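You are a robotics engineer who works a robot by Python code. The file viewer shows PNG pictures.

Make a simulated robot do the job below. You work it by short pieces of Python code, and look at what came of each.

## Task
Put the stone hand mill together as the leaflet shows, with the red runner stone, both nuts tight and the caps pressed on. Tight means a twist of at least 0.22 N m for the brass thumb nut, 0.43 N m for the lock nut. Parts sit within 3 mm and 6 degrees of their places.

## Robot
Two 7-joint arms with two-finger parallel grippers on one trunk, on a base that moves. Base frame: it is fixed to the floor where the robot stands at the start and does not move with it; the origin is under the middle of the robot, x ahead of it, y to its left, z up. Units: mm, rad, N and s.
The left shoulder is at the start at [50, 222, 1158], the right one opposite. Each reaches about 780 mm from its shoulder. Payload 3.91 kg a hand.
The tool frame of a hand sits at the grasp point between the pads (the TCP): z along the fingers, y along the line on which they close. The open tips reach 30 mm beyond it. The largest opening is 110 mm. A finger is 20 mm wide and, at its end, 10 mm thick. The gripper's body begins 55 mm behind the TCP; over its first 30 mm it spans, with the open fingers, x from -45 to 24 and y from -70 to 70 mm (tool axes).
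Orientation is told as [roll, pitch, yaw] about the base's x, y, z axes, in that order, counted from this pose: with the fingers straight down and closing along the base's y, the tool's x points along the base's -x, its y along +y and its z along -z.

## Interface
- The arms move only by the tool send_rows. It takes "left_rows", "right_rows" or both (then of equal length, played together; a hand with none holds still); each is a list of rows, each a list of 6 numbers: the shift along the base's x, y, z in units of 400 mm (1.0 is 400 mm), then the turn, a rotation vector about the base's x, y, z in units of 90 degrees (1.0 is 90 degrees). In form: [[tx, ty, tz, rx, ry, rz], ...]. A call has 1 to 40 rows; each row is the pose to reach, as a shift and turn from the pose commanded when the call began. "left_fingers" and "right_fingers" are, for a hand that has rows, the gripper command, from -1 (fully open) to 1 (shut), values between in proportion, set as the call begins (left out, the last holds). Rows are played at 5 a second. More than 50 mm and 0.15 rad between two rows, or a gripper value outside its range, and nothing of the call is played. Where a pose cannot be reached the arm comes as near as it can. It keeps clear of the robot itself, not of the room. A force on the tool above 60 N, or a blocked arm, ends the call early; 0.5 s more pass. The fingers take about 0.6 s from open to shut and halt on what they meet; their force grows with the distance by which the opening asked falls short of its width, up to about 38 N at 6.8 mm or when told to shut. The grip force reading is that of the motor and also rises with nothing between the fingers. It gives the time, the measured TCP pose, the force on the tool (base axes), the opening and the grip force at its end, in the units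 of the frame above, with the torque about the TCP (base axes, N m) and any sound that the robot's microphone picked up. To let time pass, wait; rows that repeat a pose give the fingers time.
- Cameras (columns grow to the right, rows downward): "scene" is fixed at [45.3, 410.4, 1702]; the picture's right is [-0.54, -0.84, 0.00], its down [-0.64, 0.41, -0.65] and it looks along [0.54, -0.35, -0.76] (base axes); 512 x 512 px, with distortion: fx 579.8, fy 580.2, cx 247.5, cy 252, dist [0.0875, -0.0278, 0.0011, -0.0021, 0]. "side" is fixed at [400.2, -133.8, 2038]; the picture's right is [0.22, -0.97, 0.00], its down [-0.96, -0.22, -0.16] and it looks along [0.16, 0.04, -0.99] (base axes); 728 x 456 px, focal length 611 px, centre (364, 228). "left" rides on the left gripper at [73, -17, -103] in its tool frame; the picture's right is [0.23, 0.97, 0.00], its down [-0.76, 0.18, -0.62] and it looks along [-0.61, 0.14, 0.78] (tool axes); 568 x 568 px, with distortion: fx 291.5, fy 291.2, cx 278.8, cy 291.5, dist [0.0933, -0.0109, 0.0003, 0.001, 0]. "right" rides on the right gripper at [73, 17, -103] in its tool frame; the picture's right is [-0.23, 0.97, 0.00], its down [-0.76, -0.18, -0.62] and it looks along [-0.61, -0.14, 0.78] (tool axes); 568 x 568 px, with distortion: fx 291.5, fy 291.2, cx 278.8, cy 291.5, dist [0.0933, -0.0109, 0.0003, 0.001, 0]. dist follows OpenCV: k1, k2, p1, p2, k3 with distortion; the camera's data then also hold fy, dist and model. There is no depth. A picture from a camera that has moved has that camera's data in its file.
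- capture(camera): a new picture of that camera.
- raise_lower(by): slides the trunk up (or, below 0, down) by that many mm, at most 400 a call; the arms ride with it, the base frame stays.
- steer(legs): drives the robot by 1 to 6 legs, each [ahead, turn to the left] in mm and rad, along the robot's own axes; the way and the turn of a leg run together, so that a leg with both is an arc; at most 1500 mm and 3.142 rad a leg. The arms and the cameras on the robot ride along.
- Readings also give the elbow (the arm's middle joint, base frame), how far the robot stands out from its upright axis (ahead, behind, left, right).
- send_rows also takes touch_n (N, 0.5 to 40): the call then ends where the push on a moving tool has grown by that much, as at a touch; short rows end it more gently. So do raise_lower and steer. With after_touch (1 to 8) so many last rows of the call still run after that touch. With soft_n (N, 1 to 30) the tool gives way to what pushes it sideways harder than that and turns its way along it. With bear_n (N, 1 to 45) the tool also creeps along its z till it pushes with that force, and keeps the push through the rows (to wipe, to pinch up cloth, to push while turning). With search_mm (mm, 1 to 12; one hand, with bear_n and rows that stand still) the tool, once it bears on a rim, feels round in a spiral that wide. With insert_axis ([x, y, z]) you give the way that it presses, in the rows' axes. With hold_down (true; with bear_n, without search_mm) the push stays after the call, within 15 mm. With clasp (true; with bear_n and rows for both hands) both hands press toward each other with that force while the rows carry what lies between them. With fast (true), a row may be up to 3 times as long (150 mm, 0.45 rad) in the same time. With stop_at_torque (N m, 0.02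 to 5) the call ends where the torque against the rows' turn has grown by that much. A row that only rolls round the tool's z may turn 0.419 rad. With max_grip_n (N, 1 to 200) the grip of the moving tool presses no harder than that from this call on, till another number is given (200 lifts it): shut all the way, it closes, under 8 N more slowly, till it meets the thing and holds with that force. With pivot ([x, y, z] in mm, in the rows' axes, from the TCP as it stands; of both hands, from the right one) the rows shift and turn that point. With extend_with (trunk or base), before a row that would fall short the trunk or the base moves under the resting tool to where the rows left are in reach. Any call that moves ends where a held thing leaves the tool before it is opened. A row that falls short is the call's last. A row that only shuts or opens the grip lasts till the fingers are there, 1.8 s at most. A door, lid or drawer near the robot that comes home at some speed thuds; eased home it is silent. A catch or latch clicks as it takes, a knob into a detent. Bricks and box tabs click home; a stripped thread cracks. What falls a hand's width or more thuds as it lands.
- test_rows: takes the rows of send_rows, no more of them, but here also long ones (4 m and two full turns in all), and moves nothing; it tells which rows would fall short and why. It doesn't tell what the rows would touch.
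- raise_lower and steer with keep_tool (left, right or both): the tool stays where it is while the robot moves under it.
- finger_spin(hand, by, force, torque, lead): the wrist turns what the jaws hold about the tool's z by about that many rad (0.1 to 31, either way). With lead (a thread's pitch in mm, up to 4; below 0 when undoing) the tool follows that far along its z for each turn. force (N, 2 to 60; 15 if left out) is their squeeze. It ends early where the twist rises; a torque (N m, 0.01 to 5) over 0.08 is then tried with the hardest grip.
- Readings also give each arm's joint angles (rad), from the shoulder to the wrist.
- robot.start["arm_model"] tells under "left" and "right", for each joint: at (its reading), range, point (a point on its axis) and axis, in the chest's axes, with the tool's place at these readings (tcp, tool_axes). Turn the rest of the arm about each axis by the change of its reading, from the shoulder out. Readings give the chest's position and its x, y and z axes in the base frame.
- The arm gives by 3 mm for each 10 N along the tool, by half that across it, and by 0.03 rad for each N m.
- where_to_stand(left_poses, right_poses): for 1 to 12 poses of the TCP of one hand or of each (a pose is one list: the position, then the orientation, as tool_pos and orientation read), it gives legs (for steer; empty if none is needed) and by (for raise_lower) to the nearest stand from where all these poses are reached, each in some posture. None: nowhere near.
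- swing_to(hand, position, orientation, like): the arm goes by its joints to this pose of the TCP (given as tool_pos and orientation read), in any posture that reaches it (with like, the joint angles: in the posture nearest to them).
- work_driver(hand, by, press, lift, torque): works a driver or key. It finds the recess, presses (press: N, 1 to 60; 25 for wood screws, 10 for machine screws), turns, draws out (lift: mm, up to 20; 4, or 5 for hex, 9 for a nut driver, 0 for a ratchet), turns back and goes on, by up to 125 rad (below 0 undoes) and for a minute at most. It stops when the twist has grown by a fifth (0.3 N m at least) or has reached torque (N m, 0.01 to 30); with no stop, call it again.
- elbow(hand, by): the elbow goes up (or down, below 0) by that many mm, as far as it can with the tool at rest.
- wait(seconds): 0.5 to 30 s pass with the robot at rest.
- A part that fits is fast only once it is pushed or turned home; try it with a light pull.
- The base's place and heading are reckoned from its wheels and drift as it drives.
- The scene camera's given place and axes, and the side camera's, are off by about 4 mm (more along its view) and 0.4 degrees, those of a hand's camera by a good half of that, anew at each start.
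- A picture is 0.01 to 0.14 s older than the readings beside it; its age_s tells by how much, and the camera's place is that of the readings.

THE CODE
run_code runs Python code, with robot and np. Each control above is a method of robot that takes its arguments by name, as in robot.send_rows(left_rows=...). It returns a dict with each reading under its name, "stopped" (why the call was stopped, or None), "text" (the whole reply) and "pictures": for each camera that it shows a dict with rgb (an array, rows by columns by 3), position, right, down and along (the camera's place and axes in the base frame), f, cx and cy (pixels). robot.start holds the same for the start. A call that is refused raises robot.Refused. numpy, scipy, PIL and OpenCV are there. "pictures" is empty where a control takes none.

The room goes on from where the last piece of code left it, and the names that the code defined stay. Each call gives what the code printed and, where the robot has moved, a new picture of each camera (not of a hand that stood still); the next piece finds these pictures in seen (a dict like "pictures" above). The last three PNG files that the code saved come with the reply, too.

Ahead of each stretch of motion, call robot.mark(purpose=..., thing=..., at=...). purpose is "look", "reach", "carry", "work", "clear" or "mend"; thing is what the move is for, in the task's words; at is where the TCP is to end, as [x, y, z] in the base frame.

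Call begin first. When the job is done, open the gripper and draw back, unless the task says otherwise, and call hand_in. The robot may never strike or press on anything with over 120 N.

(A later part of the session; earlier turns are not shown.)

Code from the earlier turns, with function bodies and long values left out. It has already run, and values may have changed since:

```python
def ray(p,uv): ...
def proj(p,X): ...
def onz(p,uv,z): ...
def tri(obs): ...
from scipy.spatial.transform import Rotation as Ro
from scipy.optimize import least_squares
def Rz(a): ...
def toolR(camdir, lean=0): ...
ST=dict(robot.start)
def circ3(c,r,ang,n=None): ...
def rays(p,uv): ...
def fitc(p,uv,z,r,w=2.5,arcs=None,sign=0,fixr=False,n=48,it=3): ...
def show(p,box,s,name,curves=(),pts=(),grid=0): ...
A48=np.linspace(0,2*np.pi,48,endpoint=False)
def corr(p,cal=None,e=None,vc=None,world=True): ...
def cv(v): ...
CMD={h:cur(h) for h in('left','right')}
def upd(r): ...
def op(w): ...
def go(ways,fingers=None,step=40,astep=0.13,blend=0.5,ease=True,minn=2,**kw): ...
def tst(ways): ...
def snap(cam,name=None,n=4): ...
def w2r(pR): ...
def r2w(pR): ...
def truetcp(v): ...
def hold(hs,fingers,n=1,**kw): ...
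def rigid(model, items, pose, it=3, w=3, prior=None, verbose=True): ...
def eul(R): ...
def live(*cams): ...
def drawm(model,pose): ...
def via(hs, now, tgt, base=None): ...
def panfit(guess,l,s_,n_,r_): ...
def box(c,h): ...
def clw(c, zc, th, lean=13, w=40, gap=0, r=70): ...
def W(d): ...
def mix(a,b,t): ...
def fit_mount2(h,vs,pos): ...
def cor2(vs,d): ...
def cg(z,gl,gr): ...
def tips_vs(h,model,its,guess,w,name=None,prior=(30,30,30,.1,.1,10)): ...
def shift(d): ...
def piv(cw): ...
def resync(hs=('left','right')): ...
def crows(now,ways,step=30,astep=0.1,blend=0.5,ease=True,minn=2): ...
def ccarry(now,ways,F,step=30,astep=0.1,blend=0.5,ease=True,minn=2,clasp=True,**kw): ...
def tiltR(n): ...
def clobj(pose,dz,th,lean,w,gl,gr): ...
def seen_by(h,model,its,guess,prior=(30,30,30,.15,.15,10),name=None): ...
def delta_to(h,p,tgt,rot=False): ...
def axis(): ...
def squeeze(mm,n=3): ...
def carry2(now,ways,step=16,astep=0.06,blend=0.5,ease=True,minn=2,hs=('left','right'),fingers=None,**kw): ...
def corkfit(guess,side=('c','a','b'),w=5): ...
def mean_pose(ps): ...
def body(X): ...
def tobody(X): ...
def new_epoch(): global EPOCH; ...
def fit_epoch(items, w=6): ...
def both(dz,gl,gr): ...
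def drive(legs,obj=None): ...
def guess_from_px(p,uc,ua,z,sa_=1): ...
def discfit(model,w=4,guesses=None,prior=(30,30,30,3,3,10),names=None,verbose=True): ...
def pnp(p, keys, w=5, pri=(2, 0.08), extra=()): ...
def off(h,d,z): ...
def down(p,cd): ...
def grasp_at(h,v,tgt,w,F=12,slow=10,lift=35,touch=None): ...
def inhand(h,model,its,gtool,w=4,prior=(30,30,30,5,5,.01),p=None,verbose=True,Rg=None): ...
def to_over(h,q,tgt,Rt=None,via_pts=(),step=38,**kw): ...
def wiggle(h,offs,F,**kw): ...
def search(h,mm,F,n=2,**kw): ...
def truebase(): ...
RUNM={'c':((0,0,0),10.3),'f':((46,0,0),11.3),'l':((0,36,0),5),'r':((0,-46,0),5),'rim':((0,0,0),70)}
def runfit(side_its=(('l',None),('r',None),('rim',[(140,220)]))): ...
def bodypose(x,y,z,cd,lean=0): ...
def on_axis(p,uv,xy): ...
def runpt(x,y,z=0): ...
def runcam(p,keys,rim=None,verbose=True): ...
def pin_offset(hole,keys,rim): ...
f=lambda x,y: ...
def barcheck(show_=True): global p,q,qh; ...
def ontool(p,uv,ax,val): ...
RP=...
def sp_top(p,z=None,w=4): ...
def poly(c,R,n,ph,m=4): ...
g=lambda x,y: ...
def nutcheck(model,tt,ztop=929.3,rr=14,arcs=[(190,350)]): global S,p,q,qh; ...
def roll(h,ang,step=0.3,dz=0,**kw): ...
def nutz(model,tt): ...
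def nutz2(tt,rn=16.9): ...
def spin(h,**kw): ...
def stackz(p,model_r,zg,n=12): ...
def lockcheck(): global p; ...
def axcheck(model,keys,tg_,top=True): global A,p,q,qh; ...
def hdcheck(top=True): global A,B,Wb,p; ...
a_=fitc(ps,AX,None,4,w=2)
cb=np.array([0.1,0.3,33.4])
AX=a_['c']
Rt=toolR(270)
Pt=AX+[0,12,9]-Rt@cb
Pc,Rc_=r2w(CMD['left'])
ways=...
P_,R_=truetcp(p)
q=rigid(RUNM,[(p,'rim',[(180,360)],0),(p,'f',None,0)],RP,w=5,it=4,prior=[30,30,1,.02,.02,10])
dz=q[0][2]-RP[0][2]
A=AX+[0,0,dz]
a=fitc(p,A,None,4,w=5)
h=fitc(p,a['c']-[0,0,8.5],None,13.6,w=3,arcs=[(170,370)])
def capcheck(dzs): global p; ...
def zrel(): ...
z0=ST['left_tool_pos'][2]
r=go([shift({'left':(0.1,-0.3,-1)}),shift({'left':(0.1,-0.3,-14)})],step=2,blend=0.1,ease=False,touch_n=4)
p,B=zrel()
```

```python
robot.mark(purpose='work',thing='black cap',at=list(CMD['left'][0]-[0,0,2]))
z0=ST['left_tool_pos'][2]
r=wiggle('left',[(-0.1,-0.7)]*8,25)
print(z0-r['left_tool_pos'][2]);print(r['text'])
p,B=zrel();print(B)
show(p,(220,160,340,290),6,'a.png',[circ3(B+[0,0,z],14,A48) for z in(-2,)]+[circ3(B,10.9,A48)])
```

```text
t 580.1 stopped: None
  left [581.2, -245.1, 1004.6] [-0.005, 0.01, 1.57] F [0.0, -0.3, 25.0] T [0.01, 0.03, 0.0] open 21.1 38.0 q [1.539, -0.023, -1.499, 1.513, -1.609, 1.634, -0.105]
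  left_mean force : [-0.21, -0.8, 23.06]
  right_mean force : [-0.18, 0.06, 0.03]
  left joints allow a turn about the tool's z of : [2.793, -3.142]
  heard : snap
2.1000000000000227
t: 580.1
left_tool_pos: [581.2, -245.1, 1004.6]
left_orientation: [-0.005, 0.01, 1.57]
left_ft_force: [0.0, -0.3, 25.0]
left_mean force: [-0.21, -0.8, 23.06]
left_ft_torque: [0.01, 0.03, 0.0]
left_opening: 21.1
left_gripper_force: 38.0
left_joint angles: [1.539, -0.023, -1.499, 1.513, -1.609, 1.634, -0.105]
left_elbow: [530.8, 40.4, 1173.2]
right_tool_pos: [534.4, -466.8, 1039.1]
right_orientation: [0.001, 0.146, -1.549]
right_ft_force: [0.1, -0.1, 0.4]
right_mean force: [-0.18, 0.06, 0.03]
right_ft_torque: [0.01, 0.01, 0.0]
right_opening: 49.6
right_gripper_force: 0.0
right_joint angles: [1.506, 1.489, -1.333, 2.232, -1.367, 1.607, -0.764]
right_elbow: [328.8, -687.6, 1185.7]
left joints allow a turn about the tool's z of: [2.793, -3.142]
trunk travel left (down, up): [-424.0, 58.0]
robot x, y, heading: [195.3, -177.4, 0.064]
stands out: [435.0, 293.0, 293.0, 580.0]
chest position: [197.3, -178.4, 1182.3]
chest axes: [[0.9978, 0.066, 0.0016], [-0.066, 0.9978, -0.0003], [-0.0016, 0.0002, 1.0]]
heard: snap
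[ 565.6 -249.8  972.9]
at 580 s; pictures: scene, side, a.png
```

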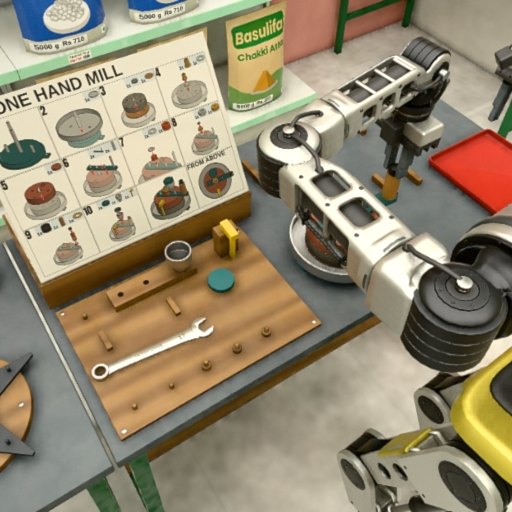

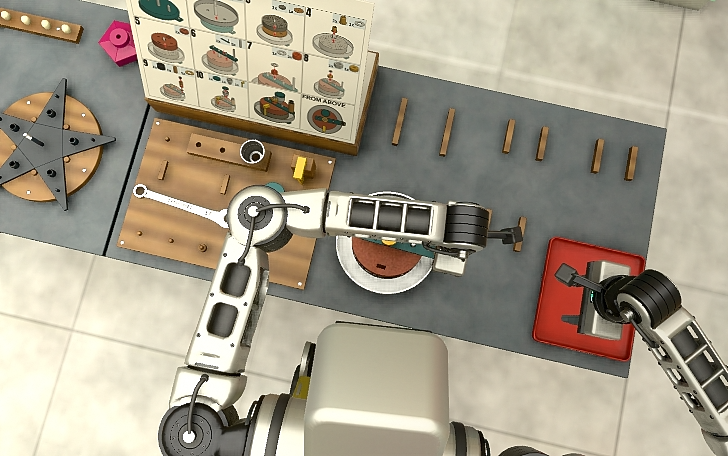

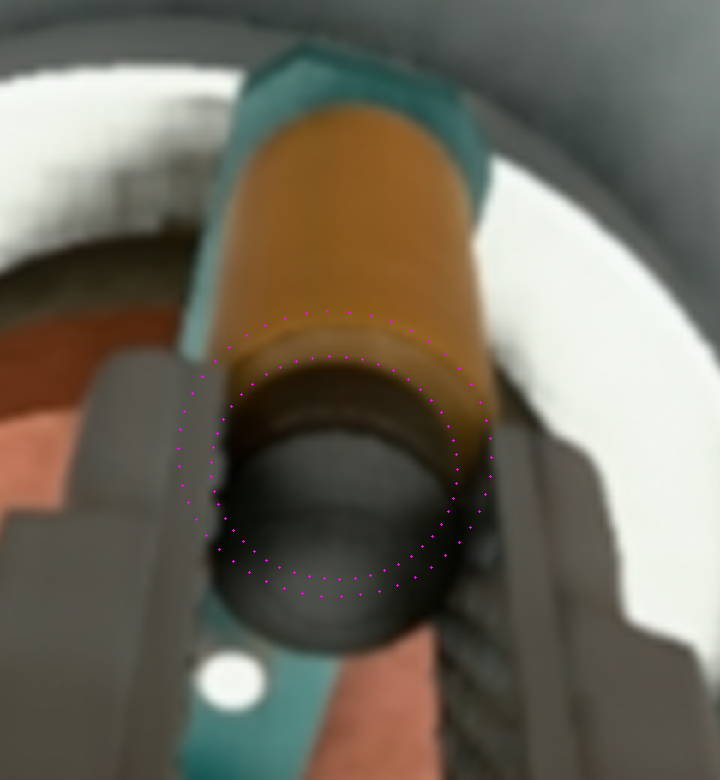

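```python
r=robot.wait(seconds=0.5);upd(r);print(r['left_mean force'],r['left_tool_pos'])
pc=corr(snap('scene','sc5',n=12));ps=corr(snap('side','sd5',n=12))
show(pc,(205,210,250,265),16,'a.png',grid=10)
show(ps,(282,148,322,188),18,'b.png',grid=10)
p15=cv('left15');show(p15,(165,135,245,225),10,'c.png',grid=10)
```

```text
[0.01, -0.88, 25.29] [581.2, -245.1, 1004.6]
at 581 s; pictures: scene, side, a.png, b.png, c.png
```

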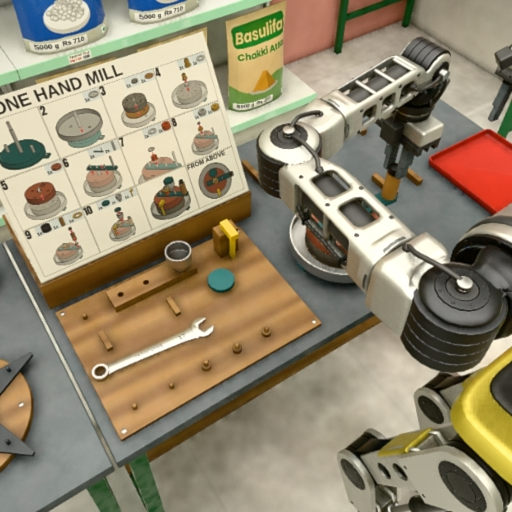

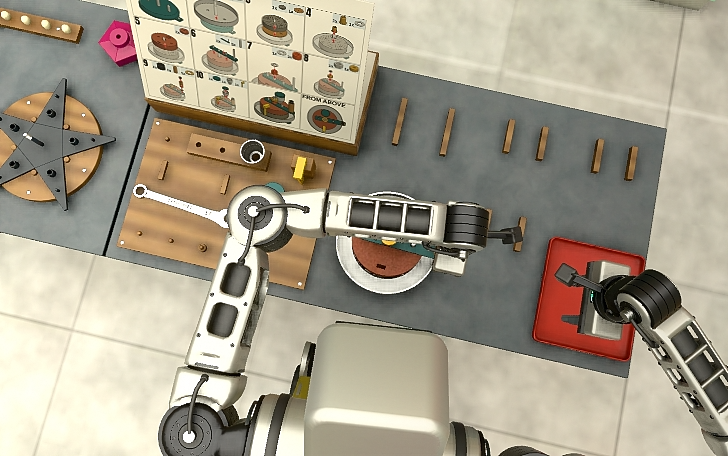

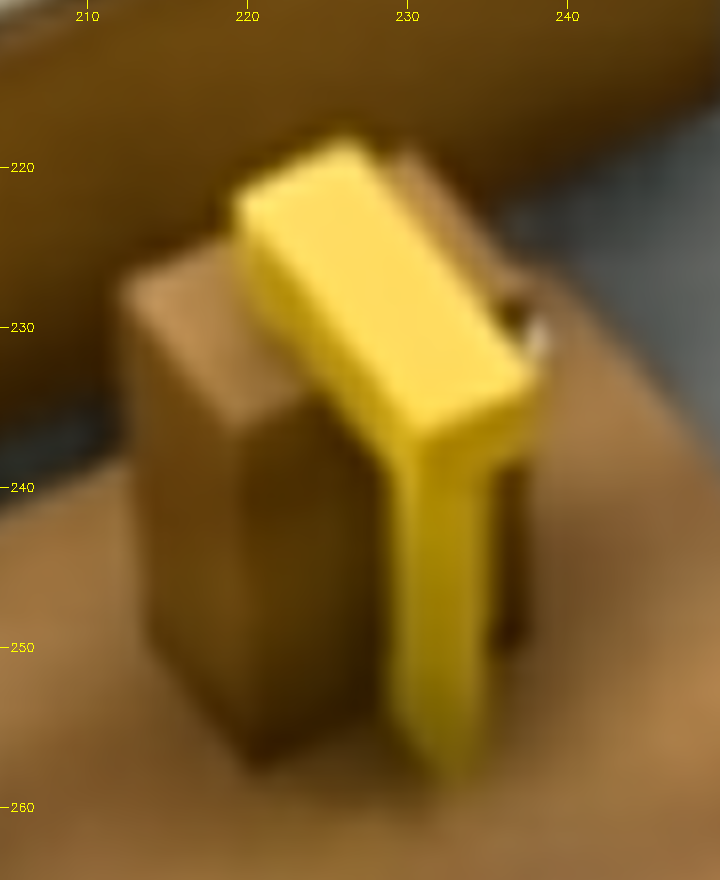

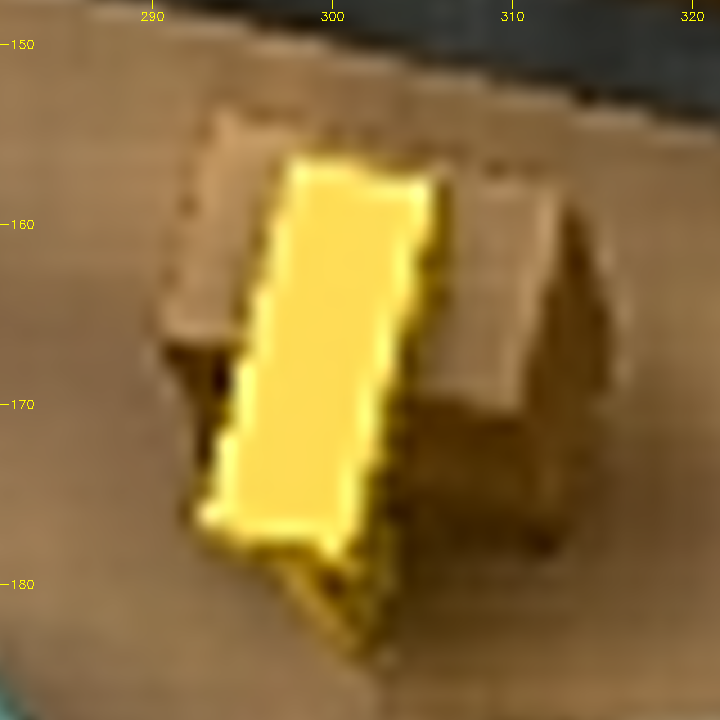

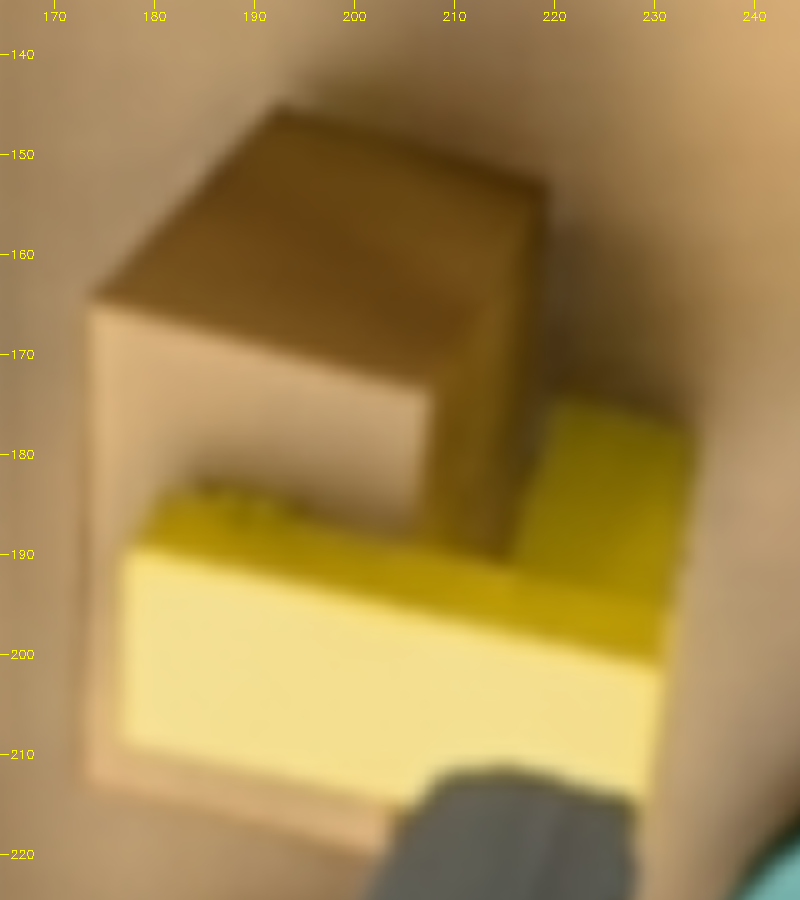

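```python
T=lambda *o:(lambda t:(t[0].round(1).tolist(),t[1]))(tri(list(o)))
print('FL',T((pc,(219.3,221.8)),(ps,(297.5,156.2)),(p15,(176.7,208.8))))
print('FR',T((pc,(226.3,218.3)),(ps,(305.7,157.6)),(p15,(177.2,189.5))))
print('NR',T((pc,(238.3,233.2)),(ps,(300.8,178.3)),(p15,(230.8,201.3))))
print('NL',T((pc,(230.8,237)),(ps,(292.7,176.7))))
print('block FR',T((pc,(230,219)),(ps,(313,157.8)),(p15,(173.5,165))))
print('block NR',T((ps,(310.2,170.2)),(p15,(207.5,173.5))))
print('block NL',T((pc,(219.3,236.2)),(ps,(290.5,166.5))))
print('block FL',T((pc,(212.5,227.5)),(ps,(293.7,154)),(p15,(173,212.5))))
print('blade bottom NR',T((p15,(234.5,177.8)),(ps,(302.5,184)),(pc,(235,257.5))))
for z in(832,835,838): print(z,onz(p15,(234.5,177.8),z),onz(p15,(220.3,174),z))
```

```text
FL ([684.6, 53.8, 908.0], [0.2, 0.3, 0.1])
FR ([685.1, 38.2, 907.9], [0.0, 0.5, 0.4])
NR ([644.5, 38.0, 904.8], [0.3, 0.4, 0.1])
NL ([644.5, 53.9, 904.1], [0.2, 0.2])
block FR ([691.7, 26.4, 893.2], [0.1, 0.4, 0.4])
block NR ([666.4, 26.0, 892.9], [0.6, 0.6])
block NL ([666.0, 65.2, 892.4], [0.3, 0.3])
block FL ([691.1, 65.0, 893.1], [0.1, 0.3, 0.2])
blade bottom NR ([649.1, 43.2, 833.6], [0.3, 0.4, 0.2])
832 [649.1  44.  832. ] [663.1  44.1 832. ]
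835 [648.9  43.  835. ] [662.8  43.1 835. ]
838 [648.7  42.  838. ] [662.4  42.  838. ]
at 581 s; pictures: none, as the robot has not moved
```

```python
robot.mark(purpose='clear',thing='black cap',at=list(CMD['left'][0]+[0,0,35]))
r=go([shift({'left':(0,0,6.5)})],minn=2)
```

```text
t 581.2 stopped: None
  left [581.5, -245.0, 1004.7] [0.001, 0.008, 1.567] F [-2.1, -2.0, 9.8] T [-0.07, 0.04, 0.02] open 21.1 37.9 q [1.541, -0.023, -1.497, 1.51, -1.604, 1.635, -0.108]
  left joints allow a turn about the tool's z of : [2.793, -3.142]
at 581 s; pictures: scene, side
```

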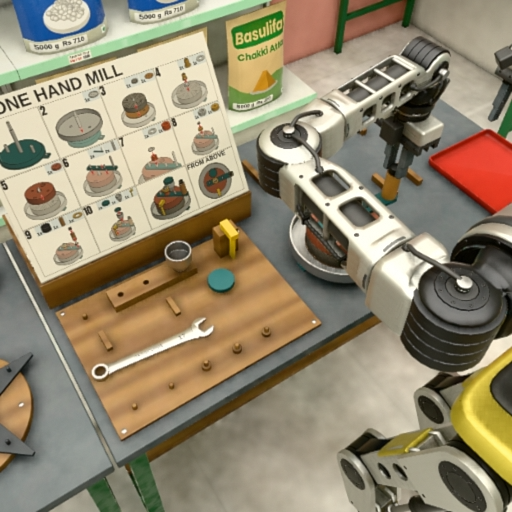

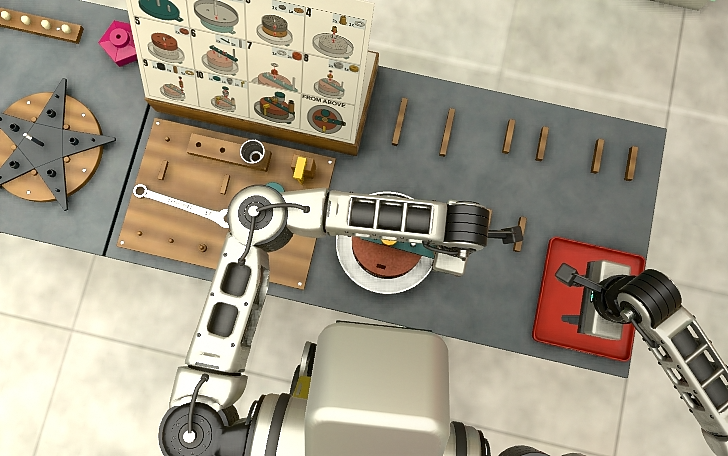

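```python
r=go([shift({'left':(0,0,4)})],{'left':op(56)},minn=3,show_=False)
CMD['left']=(np.array(r['left_tool_pos'],float),CMD['left'][1]);print(r['left_tool_pos'],r['left_ft_force'],r['left_opening'])
SWC=np.array([664.7,46,906.2]);P0,R0c=r2w(CMD['left'])
ways=[W({'left':(P0+[0,0,28],R0c)}),W({'left':down([625,-70,1030],270)}),W({'left':down(SWC+[-2,-3,90],270)}),W({'left':down(SWC+[0,0,20+28],270)})]
print(tst(ways))
robot.mark(purpose='reach',thing='yellow sweeper',at=list(ways[-1]['left'][0]))
r=go(ways,step=42,blend=0.3)
p=corr(snap('left','swA',n=10));print(truetcp(p)[0])
show(p,(190,130,370,310),5,'a.png',pts=[(684.6,53.8,908),(685.1,38.2,907.9),(644.5,38,904.8),(644.5,53.9,904.3),(649.1,43.2,833.6)],grid=10)
```

```text
[581.5, -245.3, 1004.8] [-0.3, 0.4, -0.4] 55.9
every row is in reach
t 584.7 stopped: None
  left [682.1, 47.1, 951.7] [-0.004, 0.0, 1.568] F [1.0, 0.4, -0.3] T [0.0, 0.02, -0.02] open 55.9 0.0 q [1.428, 0.688, -1.494, 1.536, -1.681, 1.553, -0.794]
  left joints allow a turn about the tool's z of : [2.094, -3.84]
[666.7  44.1 954. ]
at 585 s; pictures: scene, left, side, a.png
```

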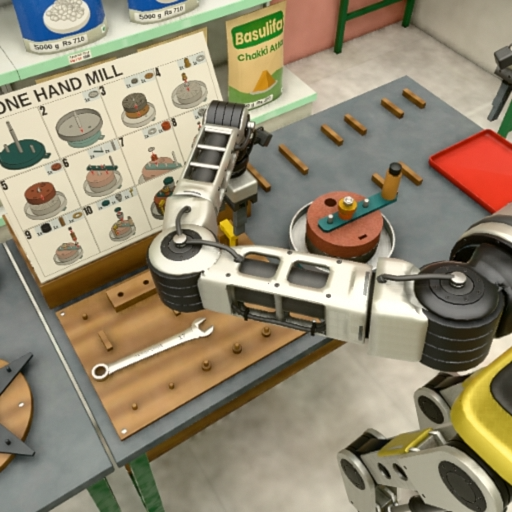

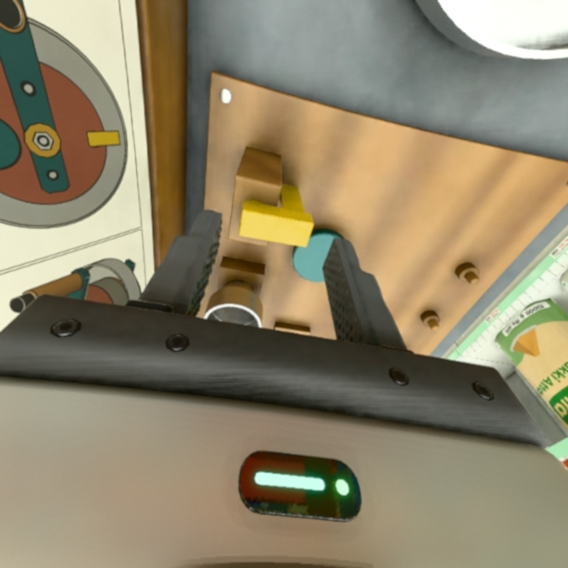

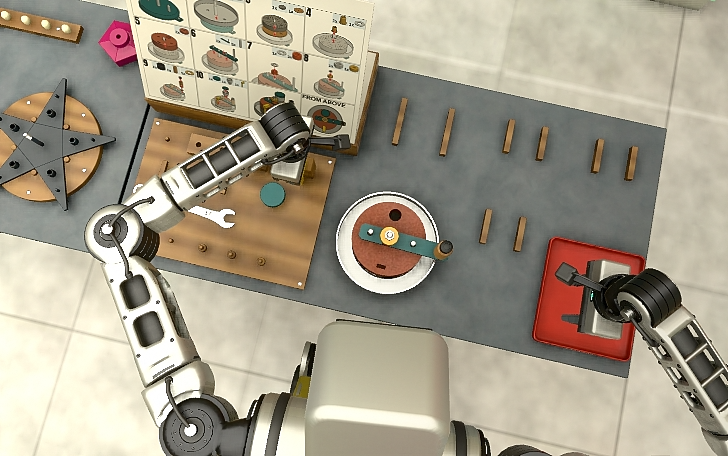

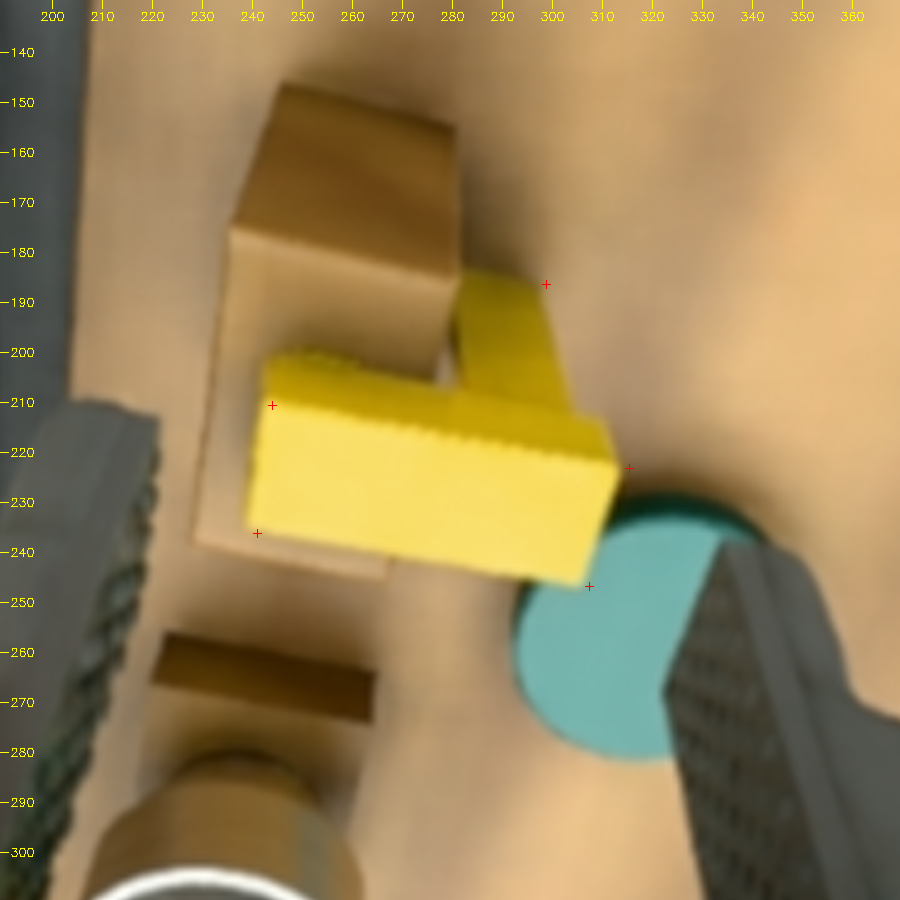

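```python
pp=pnp(p,['board_scr2','lid']) if 0 else p
cs=[onz(p,u,z) for u,z in[((242,210.3),907.9),((239,235.2),907.9),((313.5,222.6),904.5),((305.8,246.8),904.5)]];print(np.round(cs,1));c=np.mean(cs,0);print(c)
for z in(894,893,892): print(z,onz(p,(310,214),z))
Rg=toolR(270);tg=(c-Rg@np.array([0.3,0.35,20.5]),Rg)
robot.mark(purpose='reach',thing='yellow sweeper',at=list(w2r(tg)[0]))
r=grasp_at('left',p,tg,56,F=20)
p=corr(snap('left','swB',n=10));print(truetcp(p)[0])
show(p,(200,150,360,310),5,'a.png',grid=10)
```

```text
[[686.2  38.3 907.9]
 [685.8  53.4 907.9]
 [645.6  38.  904.5]
 [645.5  54.  904.5]]
[665.8  45.9 906.2]
894 [646.8  37.8 894. ]
893 [646.6  38.2 893. ]
892 [646.4  38.6 892. ]
t 586.9 stopped: None
  left [680.8, 49.8, 925.9] [-0.008, 0.0, 1.566] F [2.7, -0.8, -0.5] T [-0.03, -0.08, 0.0] open 40.5 18.2 q [1.382, 0.693, -1.511, 1.532, -1.717, 1.499, -0.799]
  left_mean force : [0.44, -0.21, 0.13]
  right_mean force : [-0.19, 0.23, 0.01]
  left joints allow a turn about the tool's z of : [2.094, -3.84]
[663.8  47.  927.1]
at 587 s; pictures: scene, left, side, a.png
```

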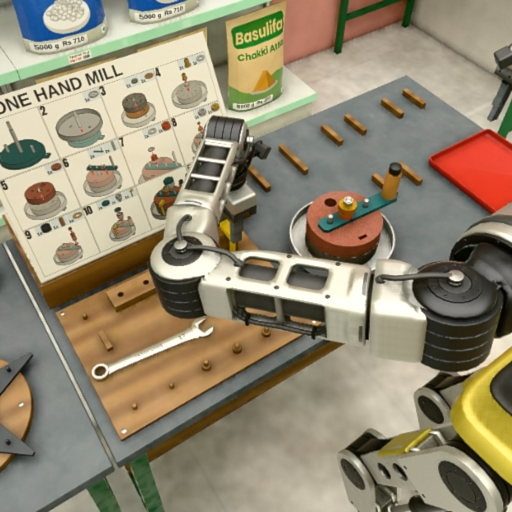

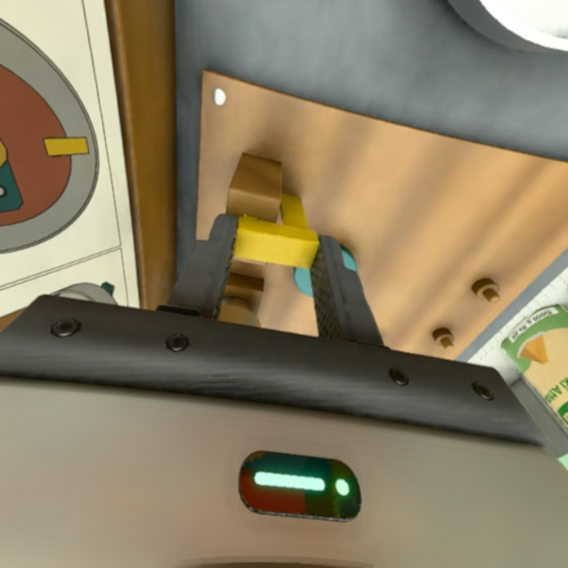

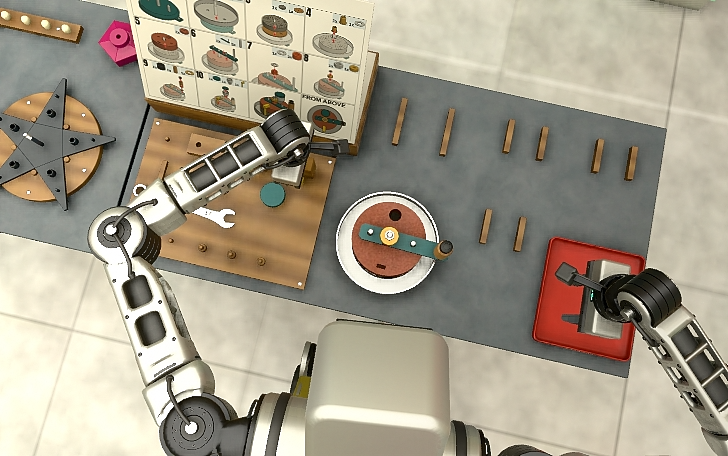

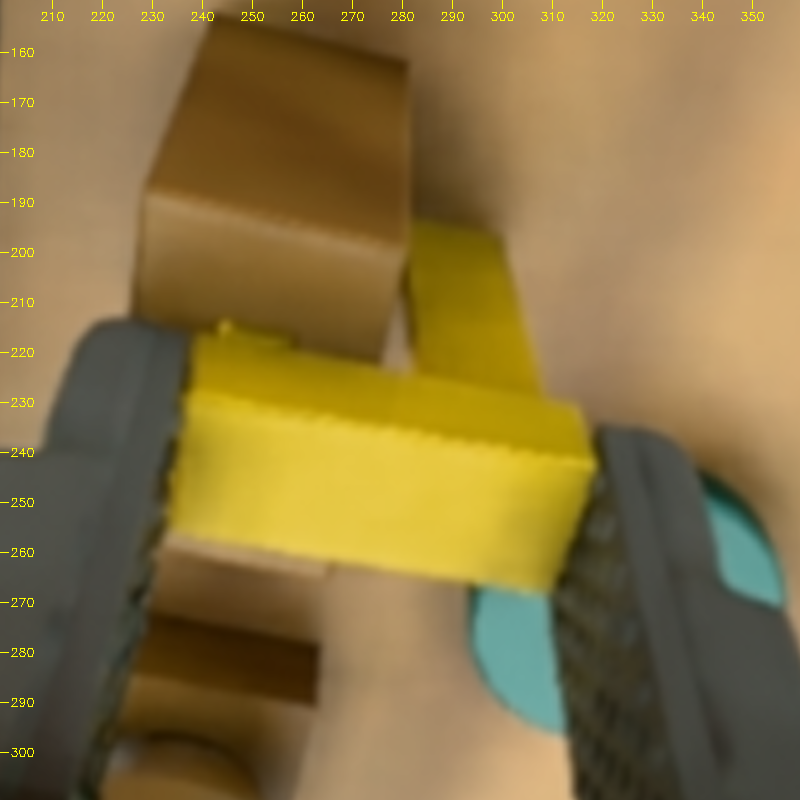

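```python
Pc,Rc_=r2w(CMD['left'])
ps=corr(snap('side',n=8));pc=corr(snap('scene',n=8))
RP=rigid(RUNM,[(ps,'f',None,0),(ps,'rim',[(20,70),(120,240),(290,340)],0),(pc,'f',None,0),(pc,'rim',[(120,240)],0)],RP,w=3,it=4,prior=[30,30,.1,.02,.02,10]);yw=eul(RP[1])[2];print(RP[0],yw)
Rt=toolR(270+yw);Pt=runpt(-68.5-9,4)+[0,0,44+20.5]
ways=[W({'left':(Pc+[0,0,34],Rc_)}),W({'left':(np.array([560,15,992.]),Rt)}),W({'left':(np.array([492,-70,990.]),Rt)}),W({'left':(Pt,Rt)})]
print(Pt,tst(ways+[W({'left':(Pt+[9,-4,-32],Rt)})]))
robot.mark(purpose='carry',thing='yellow sweeper',at=list(ways[-1]['left'][0]+[9,-4,-32]))
r=go(ways,step=30,blend=0.4)
p=corr(snap('left','swC',n=10));print(truetcp(p)[0])
show(p,(190,140,350,300),5,'a.png',grid=10)
pc=corr(snap('scene','sc6',n=10));u=proj(pc,Pt-[0,0,50]);show(pc,(u[0]-40,u[1]-45,u[0]+40,u[1]+45),9,'b.png',grid=10)
```

```text
side:f 32 0.16 | side:rim 60 0.15 | scene:f 32 0.07 | scene:rim 39 0.07
[ 569.8 -148.9  905.7] -2.61
[ 492.6 -141.3  970.2] every row is in reach
t 589.9 stopped: None
  left [507.1, -139.0, 968.7] [-0.002, -0.004, 1.524] F [0.0, 0.4, -1.6] T [0.0, 0.02, 0.0] open 40.7 18.4 q [1.449, 0.356, -1.538, 2.08, -1.679, 1.621, 0.037]
  left joints allow a turn about the tool's z of : [2.967, -2.967]
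[ 493.  -142.2  970.5]
at 590 s; pictures: scene, left, side, a.png, b.png
```

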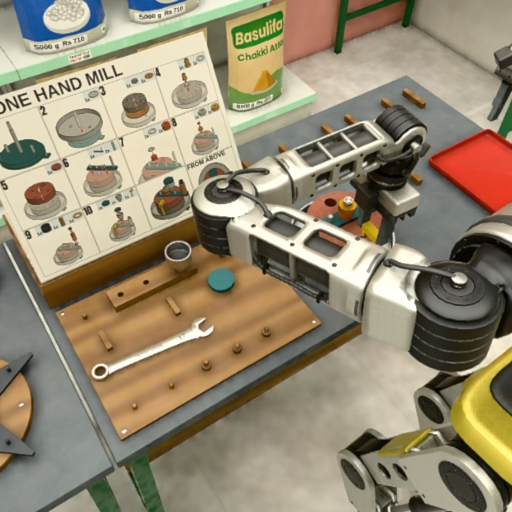

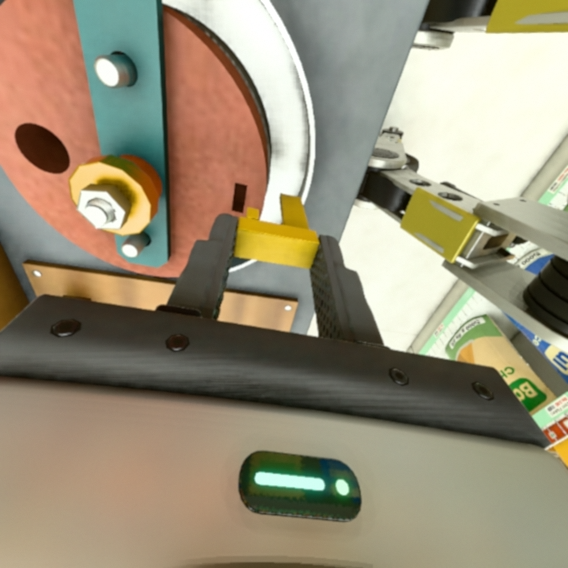

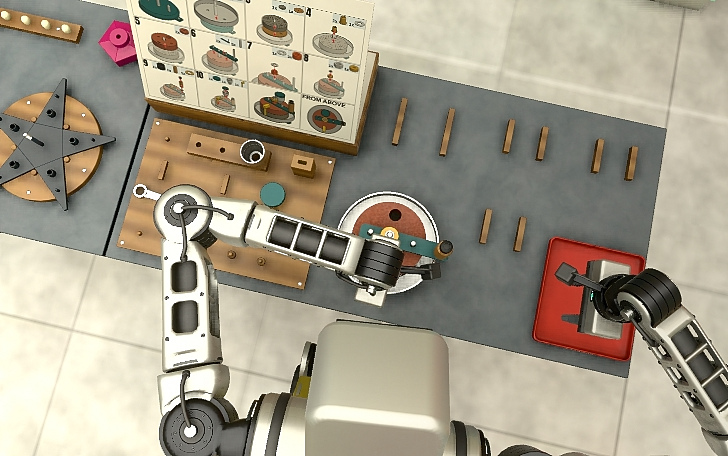

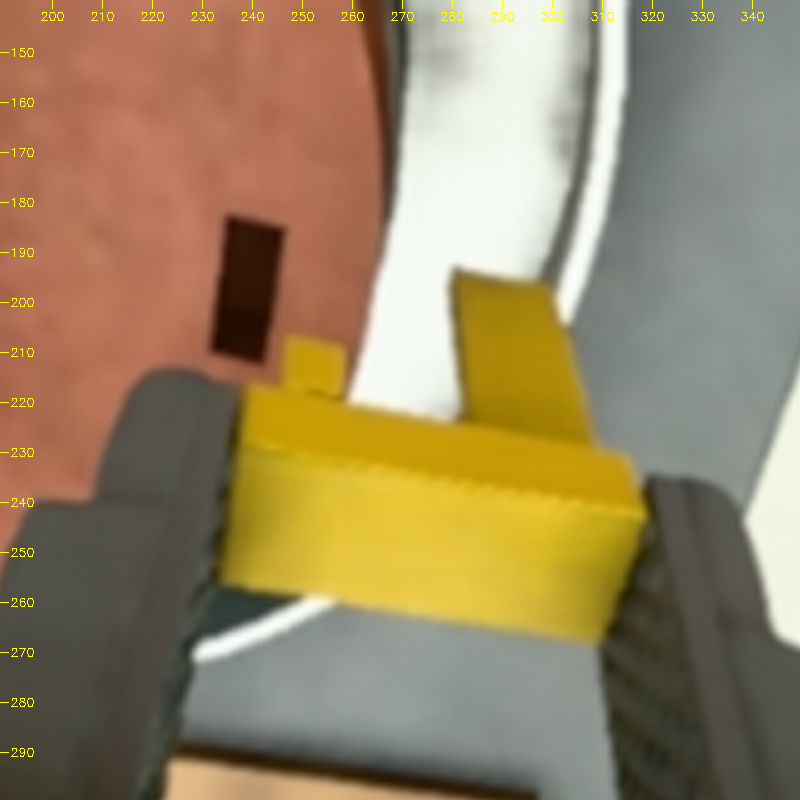

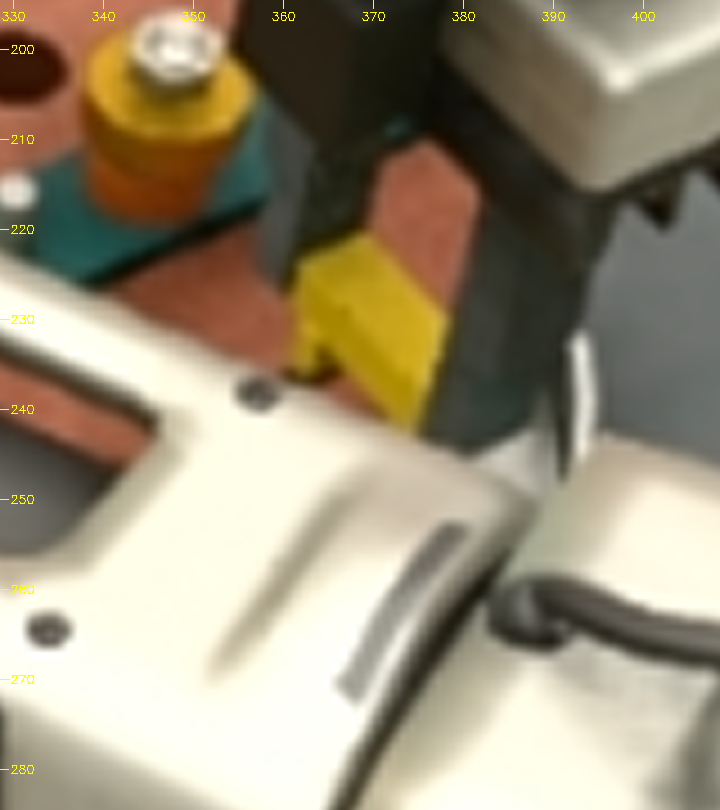

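```python
P_,R_=truetcp(p)
# model: u toward the tab end (+x), v +y, w up; origin at the top centre of the head
mp=np.array([[20,-8,0],[-20,-8,0],[-20,8,0],[20,8,0],[-20,-8,-12],[20,-8,-12]],float)
uv=np.array([[236,229.7],[318.3,242.3],[309.5,268.3],[233.5,256.3],[315.3,231],[238.3,216.3]])
def PRs(x): return P_+R_@np.array([0.3,0.35,20.9])+x[:3],Rz(yw)@Ro.from_rotvec(np.radians(x[3:6])).as_matrix()
def res(x):
    c,R=PRs(x);m=mp.copy();m[4:,2]=-x[6];return np.r_[(proj(p,c+m@R.T)-uv).ravel()/0.4,x[2]/0.5,x[3]/1.,(x[4]+4.8)/2]
s=least_squares(res,np.r_[0,0,0,0,-4.8,0,12.]);c,Rs=PRs(s.x);print(s.x.round(2),(s.fun[:12]*0.4).round(1),R_.T@(c-P_))
def onplane(uv,v):
    o,d=ray(p,uv);o=Rs.T@(o-c);d=Rs.T@d;return (o+d*(v-o[1])/d[1]).round(1)
for v in(-8,-7.5,-7): print('tab',v,[onplane(u,v).tolist() for u in[(246.7,206.8),(258.7,209.3),(258.8,219.7)]])
for v in(-3,-2.5): print('blade',v,[onplane(u,v).tolist() for u in[(280.3,193.3),(300.3,196.8),(282.8,224),(307.8,229)]])
q=rigid(RUNM,[(p,'f',None,0),(p,'rim',[(185,265),(100,130),(290,350)],0)],RP,w=5,it=4,prior=[30,30,1,.02,.02,10]);print(q[0],eul(q[1]))
sl=np.array([onz(p,u,q[0][2]) for u in[(235.2,182.5),(246.5,185),(242.3,212.3),(231.6,209.7)]]);print(((sl-q[0])@q[1]).round(1),sl.mean(0))
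```

```text
[ 0.1 -0.1 -0.1 -1.6 -2.2  1.2 11.9] [ 0.5 -0.9 -0.1  0.2 -0.1  0.2 -0.4  0.5  0.  -0.6  0.1  0.6] [ 0.4  0.2 21. ]
tab -8 [[16.5, -8.0, -24.9], [10.1, -8.0, -24.5], [9.7, -8.0, -12.9]]
tab -7.5 [[16.5, -7.5, -25.9], [10.0, -7.5, -25.6], [9.7, -7.5, -13.9]]
tab -7 [[16.5, -7.0, -27.0], [10.0, -7.0, -26.7], [9.6, -7.0, -14.8]]
blade -3 [[-4.1, -3.0, -64.0], [-17.6, -3.0, -64.5], [-4.2, -3.0, -22.6], [-18.4, -3.0, -21.8]]
blade -2.5 [[-4.2, -2.5, -65.3], [-17.9, -2.5, -65.8], [-4.3, -2.5, -23.6], [-18.6, -2.5, -22.8]]
left:f 32 0.03 | left:rim 23 0.07
[ 570.7 -150.3  905.7] [-0.0, -0.01, -3.09]
[[-51.6  -8.6   0. ]
 [-58.1  -8.8   0. ]
 [-58.1   8.    0. ]
 [-51.6   7.9   0. ]] [ 515.9 -147.7  905.7]
at 590 s; pictures: none, as the robot has not moved
```

```python
from scipy.ndimage import map_coordinates
def ledge(p,a,b,n=12,w=2.0,t0=0.12,t1=0.88):
    a=np.array(a,float);b=np.array(b,float);d=(b-a)/np.linalg.norm(b-a);nn=np.array([-d[1],d[0]]);im=(p['rgb'].astype(float)/255)**2.2;out=[]
    s=np.arange(-w-1,w+1.01,0.25)
    for t in np.linspace(t0,t1,n):
        c=a+(b-a)*t;X=c+s[:,None]*nn;v=np.stack([map_coordinates(im[...,k],[X[:,1],X[:,0]],order=3,prefilter=False) for k in range(3)],1)
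        g=np.linalg.norm(np.gradient(v,axis=0),axis=1);i=np.argmax(g[3:-3])+3;ww=np.clip(g-0.5*g[i],0,None);ww[np.abs(s-s[i])>1.5]=0
        out.append(c+nn*(ww@s/ww.sum()))
    return np.array(out)
E={'top_r':ledge(p,(236,229.7),(318.3,242.3)),'top_l':ledge(p,(233.5,256.3),(309.5,268.3)),'bot_r':np.r_[ledge(p,(260,220),(281,224),6),ledge(p,(308,229.5),(315,231),3)],
'bl_in':ledge(p,(280.3,193.3),(282.8,224)),'bl_out':ledge(p,(302.5,206),(307.8,229)),'bl_bot':ledge(p,(280.3,193.3),(300.3,196.8),6),
'tab_f':ledge(p,(246.7,206.8),(246,217),5,t0=.25,t1=.8),'tab_n':ledge(p,(258.7,209.3),(258.8,219.7),5,t0=.25,t1=.8),'tab_b':ledge(p,(246.7,206.8),(258.7,209.3),5,t0=.25,t1=.75),'end_n':ledge(p,(315.3,231),(318.3,242.3),4,t0=.2,t1=.7),'top_n':ledge(p,(318.3,242.3),(309.5,268.3),8),'top_f':ledge(p,(236,229.7),(233.5,256.3),8)}
def segs(x):
    T,bi,bo,bz,tf,tn,tz,Lh=x[6:14]
    return {'top_r':((20,-8,0),(-20,-8,0)),'top_l':((20,8,0),(-20,8,0)),'bot_r':((20,-8,-T),(-20,-8,-T)),'bl_in':((bi,3,-20),(bi,3,-70)),'bl_out':((bo,-3,-20),(bo,-3,-70)),'bl_bot':((bi,-3,bz),(bo,-3,bz)),
    'tab_f':((tf,-8,-12),(tf,-8,-25)),'tab_n':((tn,-8,-12),(tn,-8,-25)),'tab_b':((tf,-8,tz),(tn,-8,tz)),'end_n':((-Lh,-8,0),(-Lh,-8,-12)),'top_n':((-Lh,-8,0),(-Lh,8,0)),'top_f':((Lh,-8,0),(Lh,8,0))}
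def res2(x,det=False):
    c,R=PRs(x);o={}
    for k,(a,b) in segs(x).items():
        A=c+R@np.array(a,float)-p['position'];B=c+R@np.array(b,float)-p['position'];n=np.cross(A,B);n/=np.linalg.norm(n);o[k]=rays(p,E[k])@n*p['f']
    if det: return o
    return np.r_[np.concatenate(list(o.values()))/0.25,x[2]/0.5,x[3]/1.,(x[4]+4.5)/3]
s=least_squares(res2,np.r_[0,0,0,0,-3,0,12,-4,-18,-66,16.5,10,-25,20],loss='soft_l1');print(s.x.round(2));print({k:np.abs(v).mean().round(2) for k,v in res2(s.x,True).items()})
c,Rs=PRs(s.x);show(p,(190,170,350,300),5,'a.png',[np.concatenate(list(E.values()))]+[c+np.linspace(a,b,3)@Rs.T for a,b in segs(s.x).values()])
```

```text
[ -0.3  -0.5  -0.1  -1.   -3.2   0.4  12.2  -5.5 -19.2 -65.9  16.6   9.1 -24.7  19.8]
{'top_r': np.float64(0.36), 'top_l': np.float64(0.49), 'bot_r': np.float64(0.19), 'bl_in': np.float64(0.06), 'bl_out': np.float64(0.11), 'bl_bot': np.float64(0.13), 'tab_f': np.float64(0.12), 'tab_n': np.float64(0.4), 'tab_b': np.float64(0.11), 'end_n': np.float64(0.29), 'top_n': np.float64(0.16), 'top_f': np.float64(0.15)}
at 590 s; pictures: a.png
```

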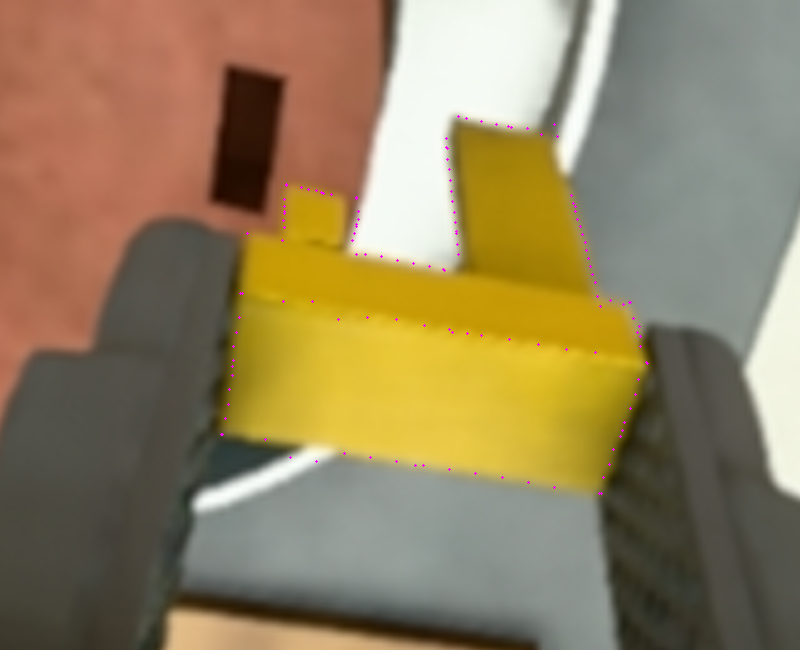

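```python
tabm=np.array([13.4,0,-24.7]);tab=c+Rs@tabm;slot=sl.mean(0);print(tab,slot)
tab_tool=R_.T@(tab-P_);Rs_tool=R_.T@Rs
Q=Rz(-0.5)@Ro.from_rotvec(np.radians(3.8)*Rs[:,1]).as_matrix()
now=(tab,Rs);tg=(slot+[0,0.6,3.5],Q@Rs);print(eul(tg[1]))
ways=[via(['left'],now,(np.r_[tab[:2]*0.15+tg[0][:2]*0.85,tab[2]-8],tg[1])),via(['left'],now,tg)]
r=go(ways,step=9,blend=0.4)
def swcheck():
    global p,slot,tab,q
    p=corr(snap('left',n=10));P_,R_=truetcp(p);tab=P_+R_@tab_tool;Rs=R_@Rs_tool
    q=rigid(RUNM,[(p,'f',None,0),(p,'rim',[(185,265),(100,130),(290,350)],0)],RP,w=5,it=4,prior=[30,30,1,.02,.02,10]);print(q[0],eul(q[1]))
    slot=q[0]+q[1]@np.array([-54.85,-0.4,0]);print('d',slot-tab,eul(Rs))
    box=np.array([[3.3,8.3,0],[3.3,-8.3,0],[-3.3,-8.3,0],[-3.3,8.3,0]]);tb_=np.array([[3,8,0],[3,-8,0],[-3,-8,0],[-3,8,0]])
    show(p,(220,175,320,255),8,'a.png',[tab+tb_@Rs.T],pts=list(slot+box@q[1].T),grid=10);return slot-tab
d=swcheck()
```

```text
[ 507.1 -143.9  925.6] [ 515.9 -147.7  905.7]
[-1.01, 0.59, -2.72]
t 591.2 stopped: None
  left [520.3, -142.7, 952.9] [0.057, 0.0, 1.514] F [0.5, -0.5, 0.0] T [0.04, 0.02, 0.01] open 40.7 18.2 q [1.415, 0.339, -1.552, 1.981, -1.66, 1.604, -0.052]
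  left joints allow a turn about the tool's z of : [2.793, -3.142]
left:f 32 0.04 | left:rim 28 0.10
[ 569.7 -148.3  905.7] [-0.0, -0.01, -3.1]
d [-0.5  0.8 -3.6] [-1.13, 0.33, -2.56]
at 591 s; pictures: scene, left, side, a.png
```

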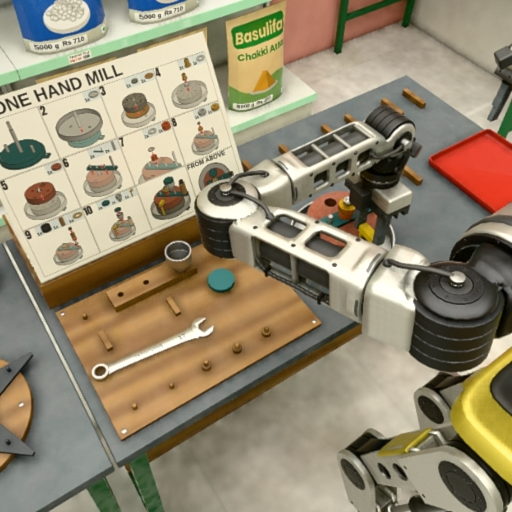

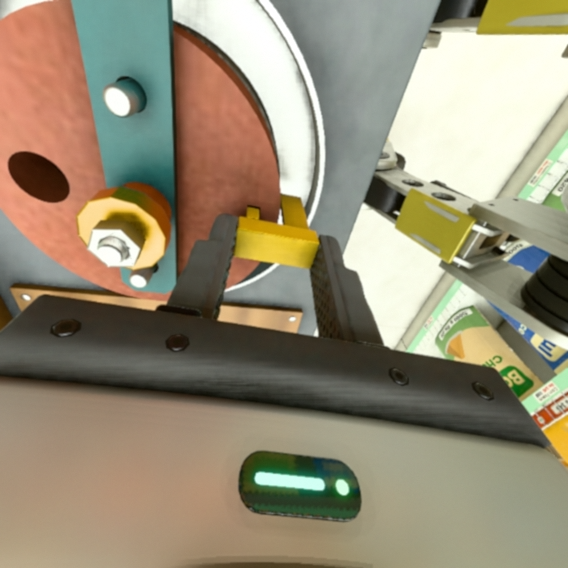

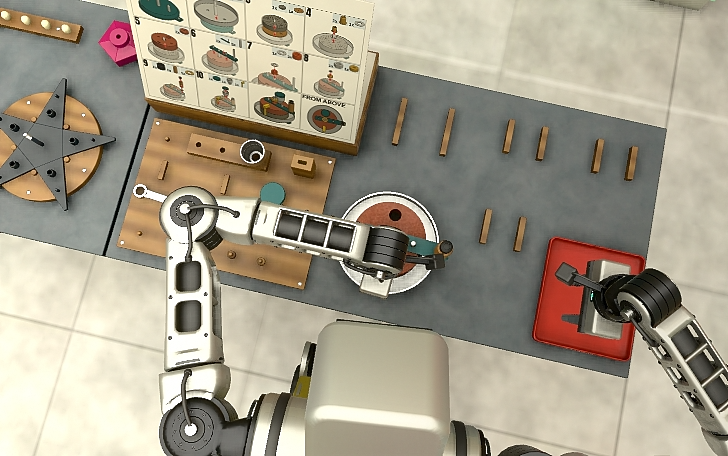

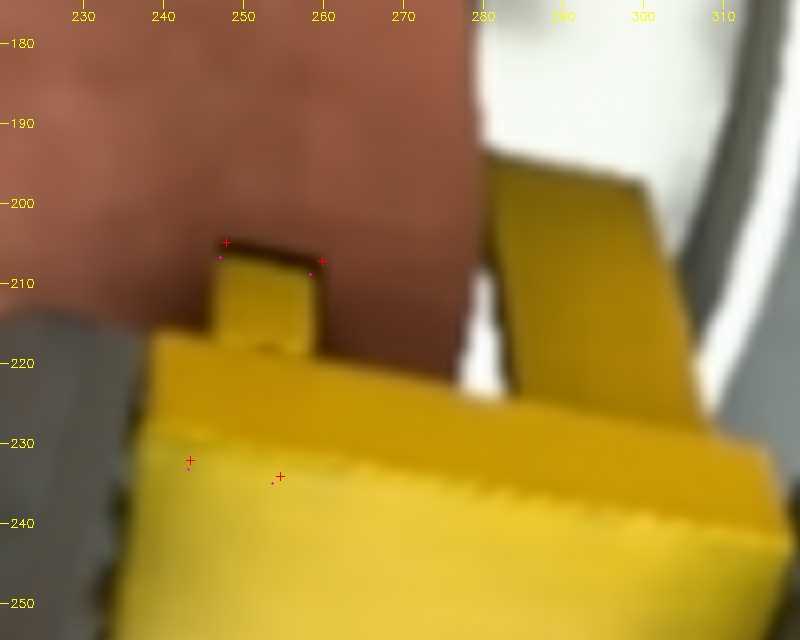

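```python
z0=ST['left_tool_pos'][2]
r=go([shift({'left':(-0.3,0.7,-1)}),shift({'left':(-0.3,0.7,-19)})],step=2,blend=0.1,ease=False,touch_n=3)
print(z0-r['left_tool_pos'][2])
d=swcheck()
```

```text
t 593.5 stopped: stopped in row 9 (left hand): the force on the tool changed by as much as was asked; the commanded pose now lies on the row's line, as far along as the tool got
  left [520.6, -142.4, 940.4] [0.057, 0.0, 1.514] F [-0.8, -0.2, 1.2] T [-0.01, 0.0, 0.02] open 40.7 18.2 q [1.391, 0.339, -1.574, 1.972, -1.693, 1.583, -0.058]
  left joints allow a turn about the tool's z of : [2.793, -3.142]
  stopped in row 9 (left hand) : the force on the tool changed by as much as was asked; the commanded pose now lies on the row's line, as far along as the tool got
12.5
left:f 22 0.03 | left:rim 29 0.10
[ 569.6 -150.2  904.3] [-0.0, -0.01, -2.8]
d [-0.3  0.6 10.5] [-1.14, 0.27, -2.55]
at 594 s; pictures: scene, left, side, a.png
```

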